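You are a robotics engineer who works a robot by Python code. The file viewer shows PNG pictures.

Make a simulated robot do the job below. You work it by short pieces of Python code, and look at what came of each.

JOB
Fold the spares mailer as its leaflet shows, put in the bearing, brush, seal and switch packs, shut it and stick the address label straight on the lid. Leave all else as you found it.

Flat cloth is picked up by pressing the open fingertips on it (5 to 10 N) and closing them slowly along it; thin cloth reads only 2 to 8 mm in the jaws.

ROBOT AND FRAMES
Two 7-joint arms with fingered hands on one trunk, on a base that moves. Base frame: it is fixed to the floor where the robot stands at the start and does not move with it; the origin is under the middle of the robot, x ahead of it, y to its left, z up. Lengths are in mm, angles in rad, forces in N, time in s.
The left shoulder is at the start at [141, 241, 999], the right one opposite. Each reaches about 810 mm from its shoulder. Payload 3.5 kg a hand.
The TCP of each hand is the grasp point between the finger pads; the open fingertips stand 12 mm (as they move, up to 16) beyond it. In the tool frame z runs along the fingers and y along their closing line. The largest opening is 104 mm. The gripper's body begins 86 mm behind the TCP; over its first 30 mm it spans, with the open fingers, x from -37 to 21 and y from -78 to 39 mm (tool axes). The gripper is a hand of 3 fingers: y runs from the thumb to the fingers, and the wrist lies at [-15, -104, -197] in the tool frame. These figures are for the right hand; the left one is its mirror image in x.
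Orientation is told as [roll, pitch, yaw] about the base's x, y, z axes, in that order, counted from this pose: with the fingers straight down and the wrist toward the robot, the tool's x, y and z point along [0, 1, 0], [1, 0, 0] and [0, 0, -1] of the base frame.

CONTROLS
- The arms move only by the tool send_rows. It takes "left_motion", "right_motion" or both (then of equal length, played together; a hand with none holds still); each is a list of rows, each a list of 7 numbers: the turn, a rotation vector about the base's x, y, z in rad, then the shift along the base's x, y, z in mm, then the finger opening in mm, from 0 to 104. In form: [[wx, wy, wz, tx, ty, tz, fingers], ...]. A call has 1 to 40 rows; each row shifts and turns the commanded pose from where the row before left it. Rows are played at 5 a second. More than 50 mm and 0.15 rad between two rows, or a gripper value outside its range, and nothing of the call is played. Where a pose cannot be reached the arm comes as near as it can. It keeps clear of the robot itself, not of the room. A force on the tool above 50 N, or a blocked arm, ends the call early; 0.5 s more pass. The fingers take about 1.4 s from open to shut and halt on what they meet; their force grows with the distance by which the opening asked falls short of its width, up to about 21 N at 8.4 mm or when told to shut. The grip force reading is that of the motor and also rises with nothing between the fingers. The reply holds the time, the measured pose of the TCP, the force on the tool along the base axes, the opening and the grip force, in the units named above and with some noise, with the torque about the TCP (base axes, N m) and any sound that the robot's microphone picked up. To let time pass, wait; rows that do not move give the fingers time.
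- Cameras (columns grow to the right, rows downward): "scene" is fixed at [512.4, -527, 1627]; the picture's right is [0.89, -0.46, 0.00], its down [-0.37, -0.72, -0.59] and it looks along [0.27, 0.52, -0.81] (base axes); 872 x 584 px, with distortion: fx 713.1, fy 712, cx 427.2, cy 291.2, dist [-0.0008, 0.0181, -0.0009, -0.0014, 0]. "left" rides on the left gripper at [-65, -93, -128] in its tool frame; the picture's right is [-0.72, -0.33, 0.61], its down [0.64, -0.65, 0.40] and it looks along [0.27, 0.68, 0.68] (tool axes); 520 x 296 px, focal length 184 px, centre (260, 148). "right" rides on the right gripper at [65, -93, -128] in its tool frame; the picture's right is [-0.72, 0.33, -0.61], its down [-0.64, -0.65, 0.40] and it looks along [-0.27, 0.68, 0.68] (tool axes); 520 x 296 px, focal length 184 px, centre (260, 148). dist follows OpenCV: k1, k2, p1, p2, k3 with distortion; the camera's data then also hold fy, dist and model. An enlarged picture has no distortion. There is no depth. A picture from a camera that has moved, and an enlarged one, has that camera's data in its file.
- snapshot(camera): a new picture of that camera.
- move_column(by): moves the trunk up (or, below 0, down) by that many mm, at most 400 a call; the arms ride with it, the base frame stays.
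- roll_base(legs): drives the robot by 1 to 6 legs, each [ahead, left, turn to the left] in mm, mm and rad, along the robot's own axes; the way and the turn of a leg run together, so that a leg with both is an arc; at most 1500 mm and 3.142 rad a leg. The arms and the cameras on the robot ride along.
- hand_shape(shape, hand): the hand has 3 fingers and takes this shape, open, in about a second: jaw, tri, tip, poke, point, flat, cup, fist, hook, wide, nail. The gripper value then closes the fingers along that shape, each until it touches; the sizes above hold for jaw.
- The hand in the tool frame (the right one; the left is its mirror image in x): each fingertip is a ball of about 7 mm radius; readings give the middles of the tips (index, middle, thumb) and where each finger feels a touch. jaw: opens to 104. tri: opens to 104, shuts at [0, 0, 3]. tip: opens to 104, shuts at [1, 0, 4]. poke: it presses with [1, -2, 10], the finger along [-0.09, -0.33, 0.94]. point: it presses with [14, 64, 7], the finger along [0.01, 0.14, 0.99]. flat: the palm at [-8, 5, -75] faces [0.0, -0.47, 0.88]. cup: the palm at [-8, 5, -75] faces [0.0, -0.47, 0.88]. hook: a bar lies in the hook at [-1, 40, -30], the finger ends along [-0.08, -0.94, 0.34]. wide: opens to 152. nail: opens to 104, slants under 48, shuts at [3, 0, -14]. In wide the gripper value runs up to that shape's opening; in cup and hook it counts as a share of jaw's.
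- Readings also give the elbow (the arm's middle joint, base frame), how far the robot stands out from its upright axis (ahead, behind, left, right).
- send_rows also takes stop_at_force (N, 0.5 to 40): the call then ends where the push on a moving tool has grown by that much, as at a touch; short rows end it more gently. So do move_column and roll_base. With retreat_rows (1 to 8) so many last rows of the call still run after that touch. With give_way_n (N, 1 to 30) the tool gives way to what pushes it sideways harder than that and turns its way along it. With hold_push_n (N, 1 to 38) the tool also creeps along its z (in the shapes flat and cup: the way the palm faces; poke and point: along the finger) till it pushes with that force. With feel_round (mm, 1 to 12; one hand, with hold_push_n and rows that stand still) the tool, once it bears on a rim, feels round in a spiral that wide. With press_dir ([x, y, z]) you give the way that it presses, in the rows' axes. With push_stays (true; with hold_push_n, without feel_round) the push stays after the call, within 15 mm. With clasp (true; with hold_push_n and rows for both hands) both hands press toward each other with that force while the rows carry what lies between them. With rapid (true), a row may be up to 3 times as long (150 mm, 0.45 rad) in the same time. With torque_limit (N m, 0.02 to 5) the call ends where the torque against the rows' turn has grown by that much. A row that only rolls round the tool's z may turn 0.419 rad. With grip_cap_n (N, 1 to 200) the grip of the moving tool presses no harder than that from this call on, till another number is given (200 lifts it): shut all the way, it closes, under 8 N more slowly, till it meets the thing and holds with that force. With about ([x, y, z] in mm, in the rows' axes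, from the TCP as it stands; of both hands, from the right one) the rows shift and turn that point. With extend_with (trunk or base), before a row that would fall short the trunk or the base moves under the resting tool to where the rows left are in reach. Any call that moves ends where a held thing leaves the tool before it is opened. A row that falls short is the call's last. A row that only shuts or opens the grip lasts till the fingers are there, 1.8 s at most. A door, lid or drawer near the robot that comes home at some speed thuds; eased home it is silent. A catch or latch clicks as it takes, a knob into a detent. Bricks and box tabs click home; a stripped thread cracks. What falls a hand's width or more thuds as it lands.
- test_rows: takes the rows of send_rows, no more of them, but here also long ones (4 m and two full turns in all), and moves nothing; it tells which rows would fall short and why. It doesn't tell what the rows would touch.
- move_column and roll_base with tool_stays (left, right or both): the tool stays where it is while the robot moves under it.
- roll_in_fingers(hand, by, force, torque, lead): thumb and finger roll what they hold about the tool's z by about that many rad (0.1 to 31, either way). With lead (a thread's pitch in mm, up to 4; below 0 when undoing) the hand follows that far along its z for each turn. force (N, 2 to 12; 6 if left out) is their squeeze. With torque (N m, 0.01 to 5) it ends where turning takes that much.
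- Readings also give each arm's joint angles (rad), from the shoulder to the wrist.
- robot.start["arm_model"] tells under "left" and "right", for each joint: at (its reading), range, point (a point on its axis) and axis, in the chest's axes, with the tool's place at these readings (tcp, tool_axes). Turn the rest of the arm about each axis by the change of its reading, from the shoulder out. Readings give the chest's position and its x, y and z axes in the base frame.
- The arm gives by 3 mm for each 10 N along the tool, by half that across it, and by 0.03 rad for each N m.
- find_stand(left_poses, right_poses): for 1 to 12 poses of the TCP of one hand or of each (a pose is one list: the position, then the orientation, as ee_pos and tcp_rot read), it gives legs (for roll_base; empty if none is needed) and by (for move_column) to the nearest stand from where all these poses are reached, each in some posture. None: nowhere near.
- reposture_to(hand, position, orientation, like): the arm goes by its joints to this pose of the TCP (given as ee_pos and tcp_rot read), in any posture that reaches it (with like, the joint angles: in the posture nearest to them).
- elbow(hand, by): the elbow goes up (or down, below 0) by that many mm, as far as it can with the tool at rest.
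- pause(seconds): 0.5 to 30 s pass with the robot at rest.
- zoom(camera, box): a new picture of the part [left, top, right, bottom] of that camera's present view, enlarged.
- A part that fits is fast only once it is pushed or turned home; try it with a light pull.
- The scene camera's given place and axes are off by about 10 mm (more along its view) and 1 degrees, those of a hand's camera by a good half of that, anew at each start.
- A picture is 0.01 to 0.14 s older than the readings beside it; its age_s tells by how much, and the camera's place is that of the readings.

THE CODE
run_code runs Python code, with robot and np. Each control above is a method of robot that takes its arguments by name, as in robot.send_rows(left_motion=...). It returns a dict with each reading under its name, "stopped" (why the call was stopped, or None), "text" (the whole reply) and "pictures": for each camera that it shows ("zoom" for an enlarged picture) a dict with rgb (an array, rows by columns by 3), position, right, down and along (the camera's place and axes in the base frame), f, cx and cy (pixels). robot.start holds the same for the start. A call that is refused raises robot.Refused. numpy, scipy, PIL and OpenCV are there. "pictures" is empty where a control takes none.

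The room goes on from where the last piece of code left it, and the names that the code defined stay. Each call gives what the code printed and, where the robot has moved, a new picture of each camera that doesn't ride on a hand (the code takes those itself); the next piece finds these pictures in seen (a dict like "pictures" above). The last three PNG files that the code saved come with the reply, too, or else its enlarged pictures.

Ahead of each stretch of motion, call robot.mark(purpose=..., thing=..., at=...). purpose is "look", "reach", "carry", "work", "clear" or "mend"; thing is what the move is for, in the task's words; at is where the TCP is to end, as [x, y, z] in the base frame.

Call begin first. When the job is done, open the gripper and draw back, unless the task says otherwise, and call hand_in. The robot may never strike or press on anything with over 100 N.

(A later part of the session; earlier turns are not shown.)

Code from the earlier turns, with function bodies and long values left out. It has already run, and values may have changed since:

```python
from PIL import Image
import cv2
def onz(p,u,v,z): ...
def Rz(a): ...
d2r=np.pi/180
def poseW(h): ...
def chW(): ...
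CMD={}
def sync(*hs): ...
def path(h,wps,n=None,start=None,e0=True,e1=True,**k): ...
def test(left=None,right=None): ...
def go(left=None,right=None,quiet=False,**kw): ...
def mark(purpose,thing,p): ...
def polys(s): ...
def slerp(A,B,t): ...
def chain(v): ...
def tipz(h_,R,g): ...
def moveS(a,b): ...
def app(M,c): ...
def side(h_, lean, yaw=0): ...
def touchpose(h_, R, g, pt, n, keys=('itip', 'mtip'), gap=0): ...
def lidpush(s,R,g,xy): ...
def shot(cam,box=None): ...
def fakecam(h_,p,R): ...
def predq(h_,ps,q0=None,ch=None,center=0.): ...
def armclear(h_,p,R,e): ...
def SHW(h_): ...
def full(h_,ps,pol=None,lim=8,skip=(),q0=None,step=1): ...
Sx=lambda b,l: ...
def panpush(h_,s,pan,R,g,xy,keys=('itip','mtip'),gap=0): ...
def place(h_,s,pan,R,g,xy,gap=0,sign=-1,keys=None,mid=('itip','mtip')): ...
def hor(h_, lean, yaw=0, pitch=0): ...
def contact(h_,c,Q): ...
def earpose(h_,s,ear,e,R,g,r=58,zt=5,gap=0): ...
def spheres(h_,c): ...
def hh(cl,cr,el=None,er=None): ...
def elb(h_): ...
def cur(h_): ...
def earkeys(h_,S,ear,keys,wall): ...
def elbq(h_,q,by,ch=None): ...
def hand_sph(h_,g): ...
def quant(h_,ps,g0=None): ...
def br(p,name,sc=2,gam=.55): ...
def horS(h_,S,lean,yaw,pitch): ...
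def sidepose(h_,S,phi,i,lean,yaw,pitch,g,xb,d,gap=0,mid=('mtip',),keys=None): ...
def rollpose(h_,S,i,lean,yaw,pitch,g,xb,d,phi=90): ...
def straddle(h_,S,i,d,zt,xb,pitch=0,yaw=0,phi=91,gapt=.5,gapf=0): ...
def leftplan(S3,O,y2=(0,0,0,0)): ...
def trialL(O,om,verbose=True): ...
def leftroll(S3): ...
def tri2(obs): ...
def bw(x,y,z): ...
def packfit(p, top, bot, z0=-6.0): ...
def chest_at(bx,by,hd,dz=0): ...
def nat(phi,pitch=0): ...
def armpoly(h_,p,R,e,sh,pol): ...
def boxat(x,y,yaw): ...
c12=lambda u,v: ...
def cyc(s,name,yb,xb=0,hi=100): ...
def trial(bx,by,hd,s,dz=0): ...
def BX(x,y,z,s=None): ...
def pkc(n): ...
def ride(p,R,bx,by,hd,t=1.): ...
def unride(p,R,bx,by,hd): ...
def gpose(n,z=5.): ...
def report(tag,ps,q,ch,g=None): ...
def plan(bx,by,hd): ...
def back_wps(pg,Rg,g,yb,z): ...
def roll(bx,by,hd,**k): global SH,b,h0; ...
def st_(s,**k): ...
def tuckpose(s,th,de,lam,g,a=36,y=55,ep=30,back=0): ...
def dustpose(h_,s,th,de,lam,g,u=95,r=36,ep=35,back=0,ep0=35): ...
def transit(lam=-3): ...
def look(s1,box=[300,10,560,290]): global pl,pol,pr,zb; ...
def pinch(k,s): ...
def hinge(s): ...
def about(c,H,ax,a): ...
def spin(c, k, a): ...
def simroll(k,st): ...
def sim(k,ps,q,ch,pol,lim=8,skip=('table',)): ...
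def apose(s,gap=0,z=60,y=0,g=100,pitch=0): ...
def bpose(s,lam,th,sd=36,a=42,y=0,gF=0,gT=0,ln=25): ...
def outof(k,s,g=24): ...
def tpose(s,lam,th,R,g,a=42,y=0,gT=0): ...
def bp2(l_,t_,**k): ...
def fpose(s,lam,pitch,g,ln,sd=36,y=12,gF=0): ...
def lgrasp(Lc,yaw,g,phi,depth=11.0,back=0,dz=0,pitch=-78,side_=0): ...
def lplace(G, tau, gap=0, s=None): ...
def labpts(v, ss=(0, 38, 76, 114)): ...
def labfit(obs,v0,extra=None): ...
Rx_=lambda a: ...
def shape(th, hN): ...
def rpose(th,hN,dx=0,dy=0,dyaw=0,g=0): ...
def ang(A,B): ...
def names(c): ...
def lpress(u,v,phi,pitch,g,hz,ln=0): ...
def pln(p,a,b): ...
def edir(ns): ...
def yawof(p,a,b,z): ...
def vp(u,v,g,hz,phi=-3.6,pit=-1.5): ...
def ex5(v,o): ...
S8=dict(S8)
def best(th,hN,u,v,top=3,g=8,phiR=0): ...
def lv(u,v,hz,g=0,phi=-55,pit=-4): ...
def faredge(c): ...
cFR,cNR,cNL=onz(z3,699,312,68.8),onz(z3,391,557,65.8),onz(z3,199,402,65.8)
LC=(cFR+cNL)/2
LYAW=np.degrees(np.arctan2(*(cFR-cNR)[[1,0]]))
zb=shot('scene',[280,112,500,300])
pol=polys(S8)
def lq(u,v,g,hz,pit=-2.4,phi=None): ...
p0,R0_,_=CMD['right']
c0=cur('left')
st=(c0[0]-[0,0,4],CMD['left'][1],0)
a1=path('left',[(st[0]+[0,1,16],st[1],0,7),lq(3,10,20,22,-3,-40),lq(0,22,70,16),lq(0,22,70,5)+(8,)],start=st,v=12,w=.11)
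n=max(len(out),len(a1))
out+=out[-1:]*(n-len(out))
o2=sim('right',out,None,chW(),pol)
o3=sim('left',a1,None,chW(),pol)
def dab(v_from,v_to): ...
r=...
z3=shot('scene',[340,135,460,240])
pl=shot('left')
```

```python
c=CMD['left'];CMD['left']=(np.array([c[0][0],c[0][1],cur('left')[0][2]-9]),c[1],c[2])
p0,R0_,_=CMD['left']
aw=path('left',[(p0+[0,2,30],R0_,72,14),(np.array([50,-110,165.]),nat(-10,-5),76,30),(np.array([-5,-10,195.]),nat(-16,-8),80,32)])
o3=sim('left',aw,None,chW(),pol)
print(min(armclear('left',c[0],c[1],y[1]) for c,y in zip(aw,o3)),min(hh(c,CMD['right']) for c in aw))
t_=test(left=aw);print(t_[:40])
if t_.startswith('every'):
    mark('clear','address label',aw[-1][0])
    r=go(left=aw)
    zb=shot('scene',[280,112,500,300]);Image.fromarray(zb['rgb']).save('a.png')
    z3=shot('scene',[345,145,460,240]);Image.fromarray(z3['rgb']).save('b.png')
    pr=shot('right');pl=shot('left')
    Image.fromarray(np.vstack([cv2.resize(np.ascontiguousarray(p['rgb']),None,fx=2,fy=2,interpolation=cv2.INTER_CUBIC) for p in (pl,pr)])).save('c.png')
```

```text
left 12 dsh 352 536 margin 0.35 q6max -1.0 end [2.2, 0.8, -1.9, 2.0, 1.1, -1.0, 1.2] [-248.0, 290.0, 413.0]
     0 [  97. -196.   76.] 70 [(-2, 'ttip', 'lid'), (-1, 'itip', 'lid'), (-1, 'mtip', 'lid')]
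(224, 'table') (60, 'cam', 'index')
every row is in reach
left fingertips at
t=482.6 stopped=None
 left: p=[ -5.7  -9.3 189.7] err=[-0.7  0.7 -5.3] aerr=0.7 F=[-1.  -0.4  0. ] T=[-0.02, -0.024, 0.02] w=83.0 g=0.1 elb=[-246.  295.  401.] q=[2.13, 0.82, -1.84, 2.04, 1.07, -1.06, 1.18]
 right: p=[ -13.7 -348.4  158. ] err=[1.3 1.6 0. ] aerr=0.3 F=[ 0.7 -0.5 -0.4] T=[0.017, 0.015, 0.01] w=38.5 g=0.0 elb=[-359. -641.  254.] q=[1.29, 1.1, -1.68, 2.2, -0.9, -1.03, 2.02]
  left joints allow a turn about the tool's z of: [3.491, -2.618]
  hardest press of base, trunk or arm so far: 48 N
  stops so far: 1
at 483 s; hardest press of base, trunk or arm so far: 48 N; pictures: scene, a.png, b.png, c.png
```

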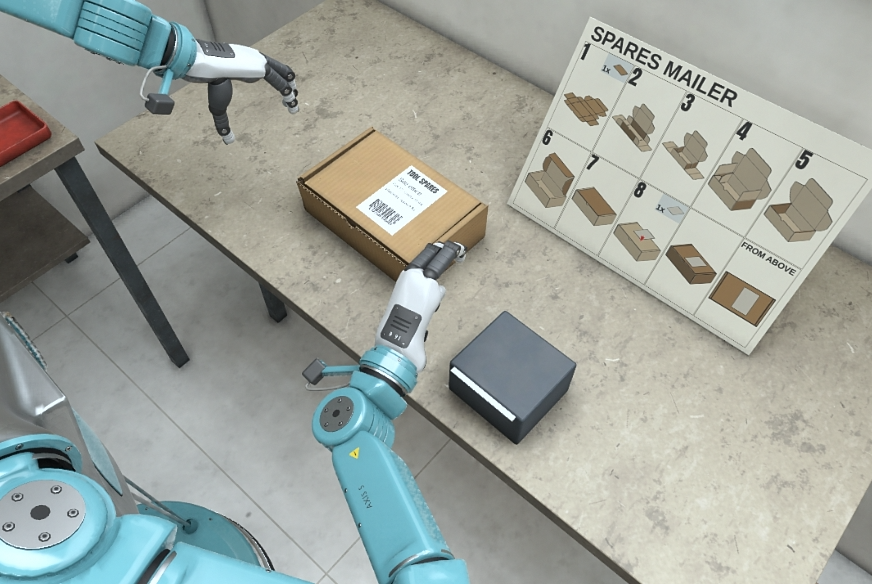

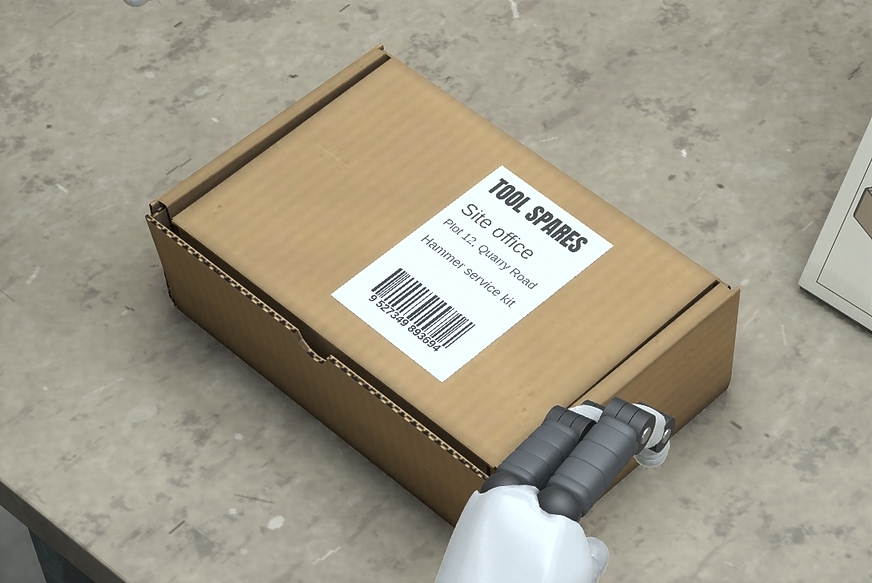

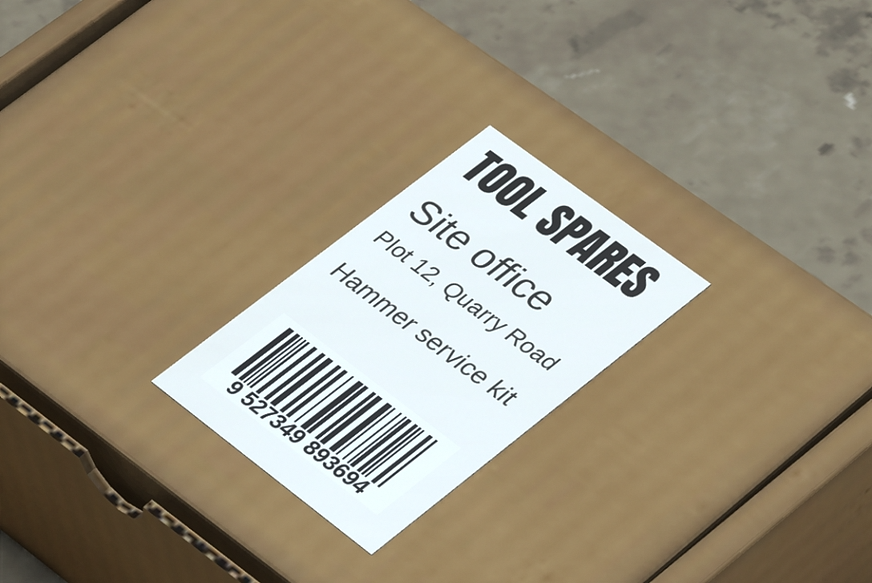

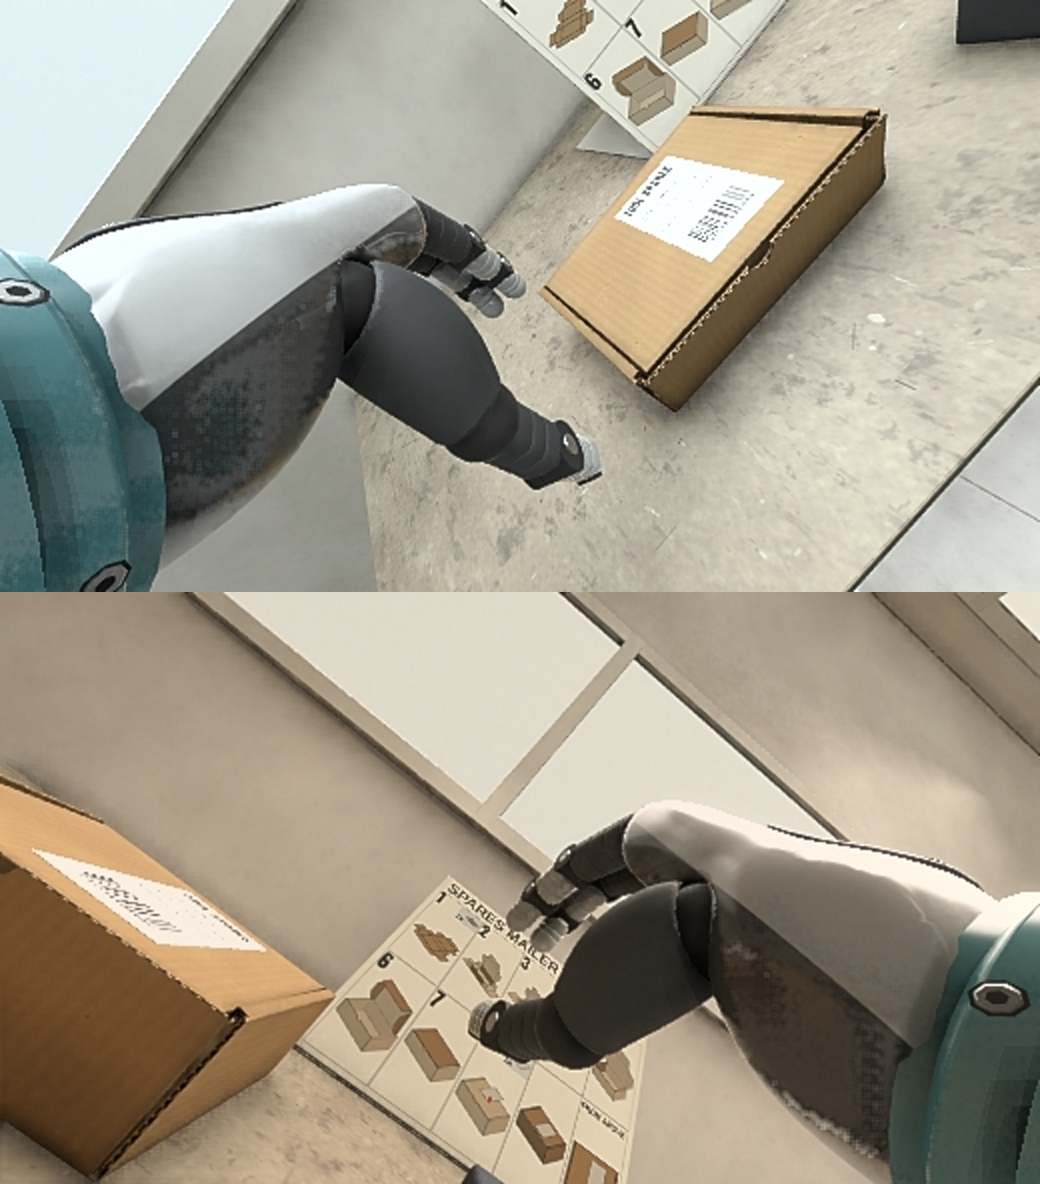

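```python
def onlid(p,u,v):
    z=67.
    for _ in range(4):
        X=onz(p,u,v,z);z=67.3+(X[0]-99)*.026
    return X
def yl(p,a,b):
    d=onlid(p,*a)-onlid(p,*b);return round((np.degrees(np.arctan2(d[1],d[0]))+45)%90-45,1)
C=[(490,125),(711,284),(373,554),(151,381)]
print('label edges',[yl(z3,C[i],C[(i+1)%4]) for i in range(4)])
print('lid edges',yl(zb,(392,56),(717,282)),yl(zb,(716,285),(570,406)),yl(zb,(171,220),(492,467)),yl(zb,(171,220),(392,56)))
print([onlid(z3,*c)[:2].round().tolist() for c in C],[onlid(zb,*c)[:2].round().tolist() for c in((392,56),(717,283),(171,220))])
sc=3;ys=np.arange(-15,-290,-1/sc);xs=np.arange(195,5,-1/sc);X,Y=np.meshgrid(xs,ys,indexing='ij')
P=np.stack([X,Y,67.3+(X-99)*.026],-1)-zb['position'];a=P@zb['along']
mx=(zb['cx']+zb['f']*(P@zb['right'])/a).astype(np.float32);my=(zb['cy']+zb.get('fy',zb['f'])*(P@zb['down'])/a).astype(np.float32)
Image.fromarray(cv2.remap(np.ascontiguousarray(zb['rgb']),mx,my,cv2.INTER_CUBIC)).save('a.png')
s0=robot.start['pictures']['scene']['rgb'];s1=robot.snapshot(camera='scene')['pictures']['scene']['rgb']
Image.fromarray(np.vstack([s0,s1])).save('b.png')
```

```text
label edges [np.float64(-3.3), np.float64(-2.8), np.float64(-3.0), np.float64(-2.8)]
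lid edges -2.7 -2.8 -2.2 -1.4
[[157.0, -135.0], [153.0, -211.0], [39.0, -206.0], [43.0, -130.0]] [[177.0, -42.0], [166.0, -263.0], [27.0, -38.0]]
at 483 s; hardest press of base, trunk or arm so far: 48 N; pictures: a.png, b.png
```

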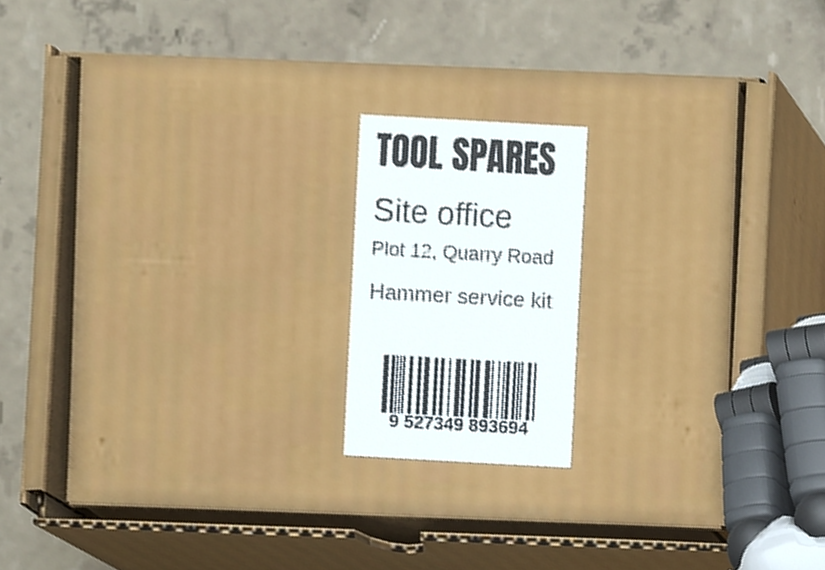

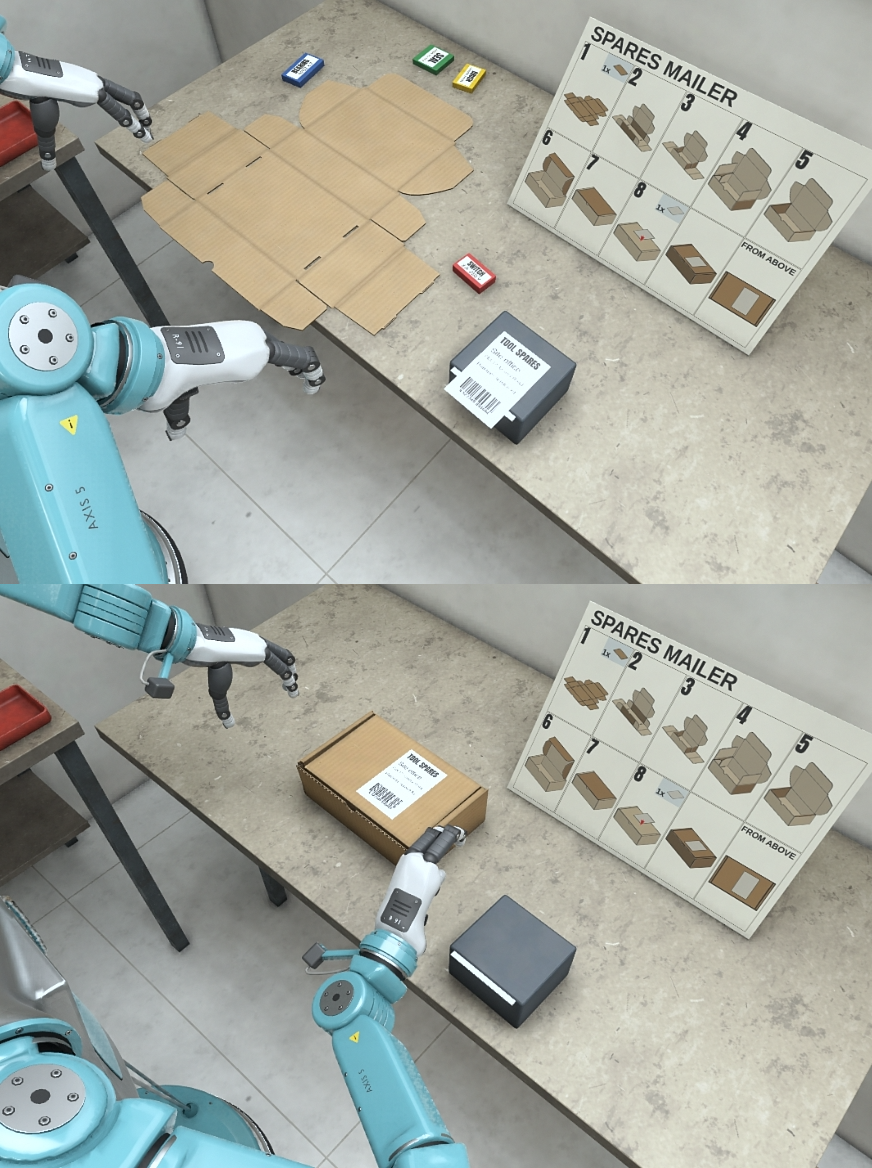

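Request:
hand_in()

```text
Handed in.
```

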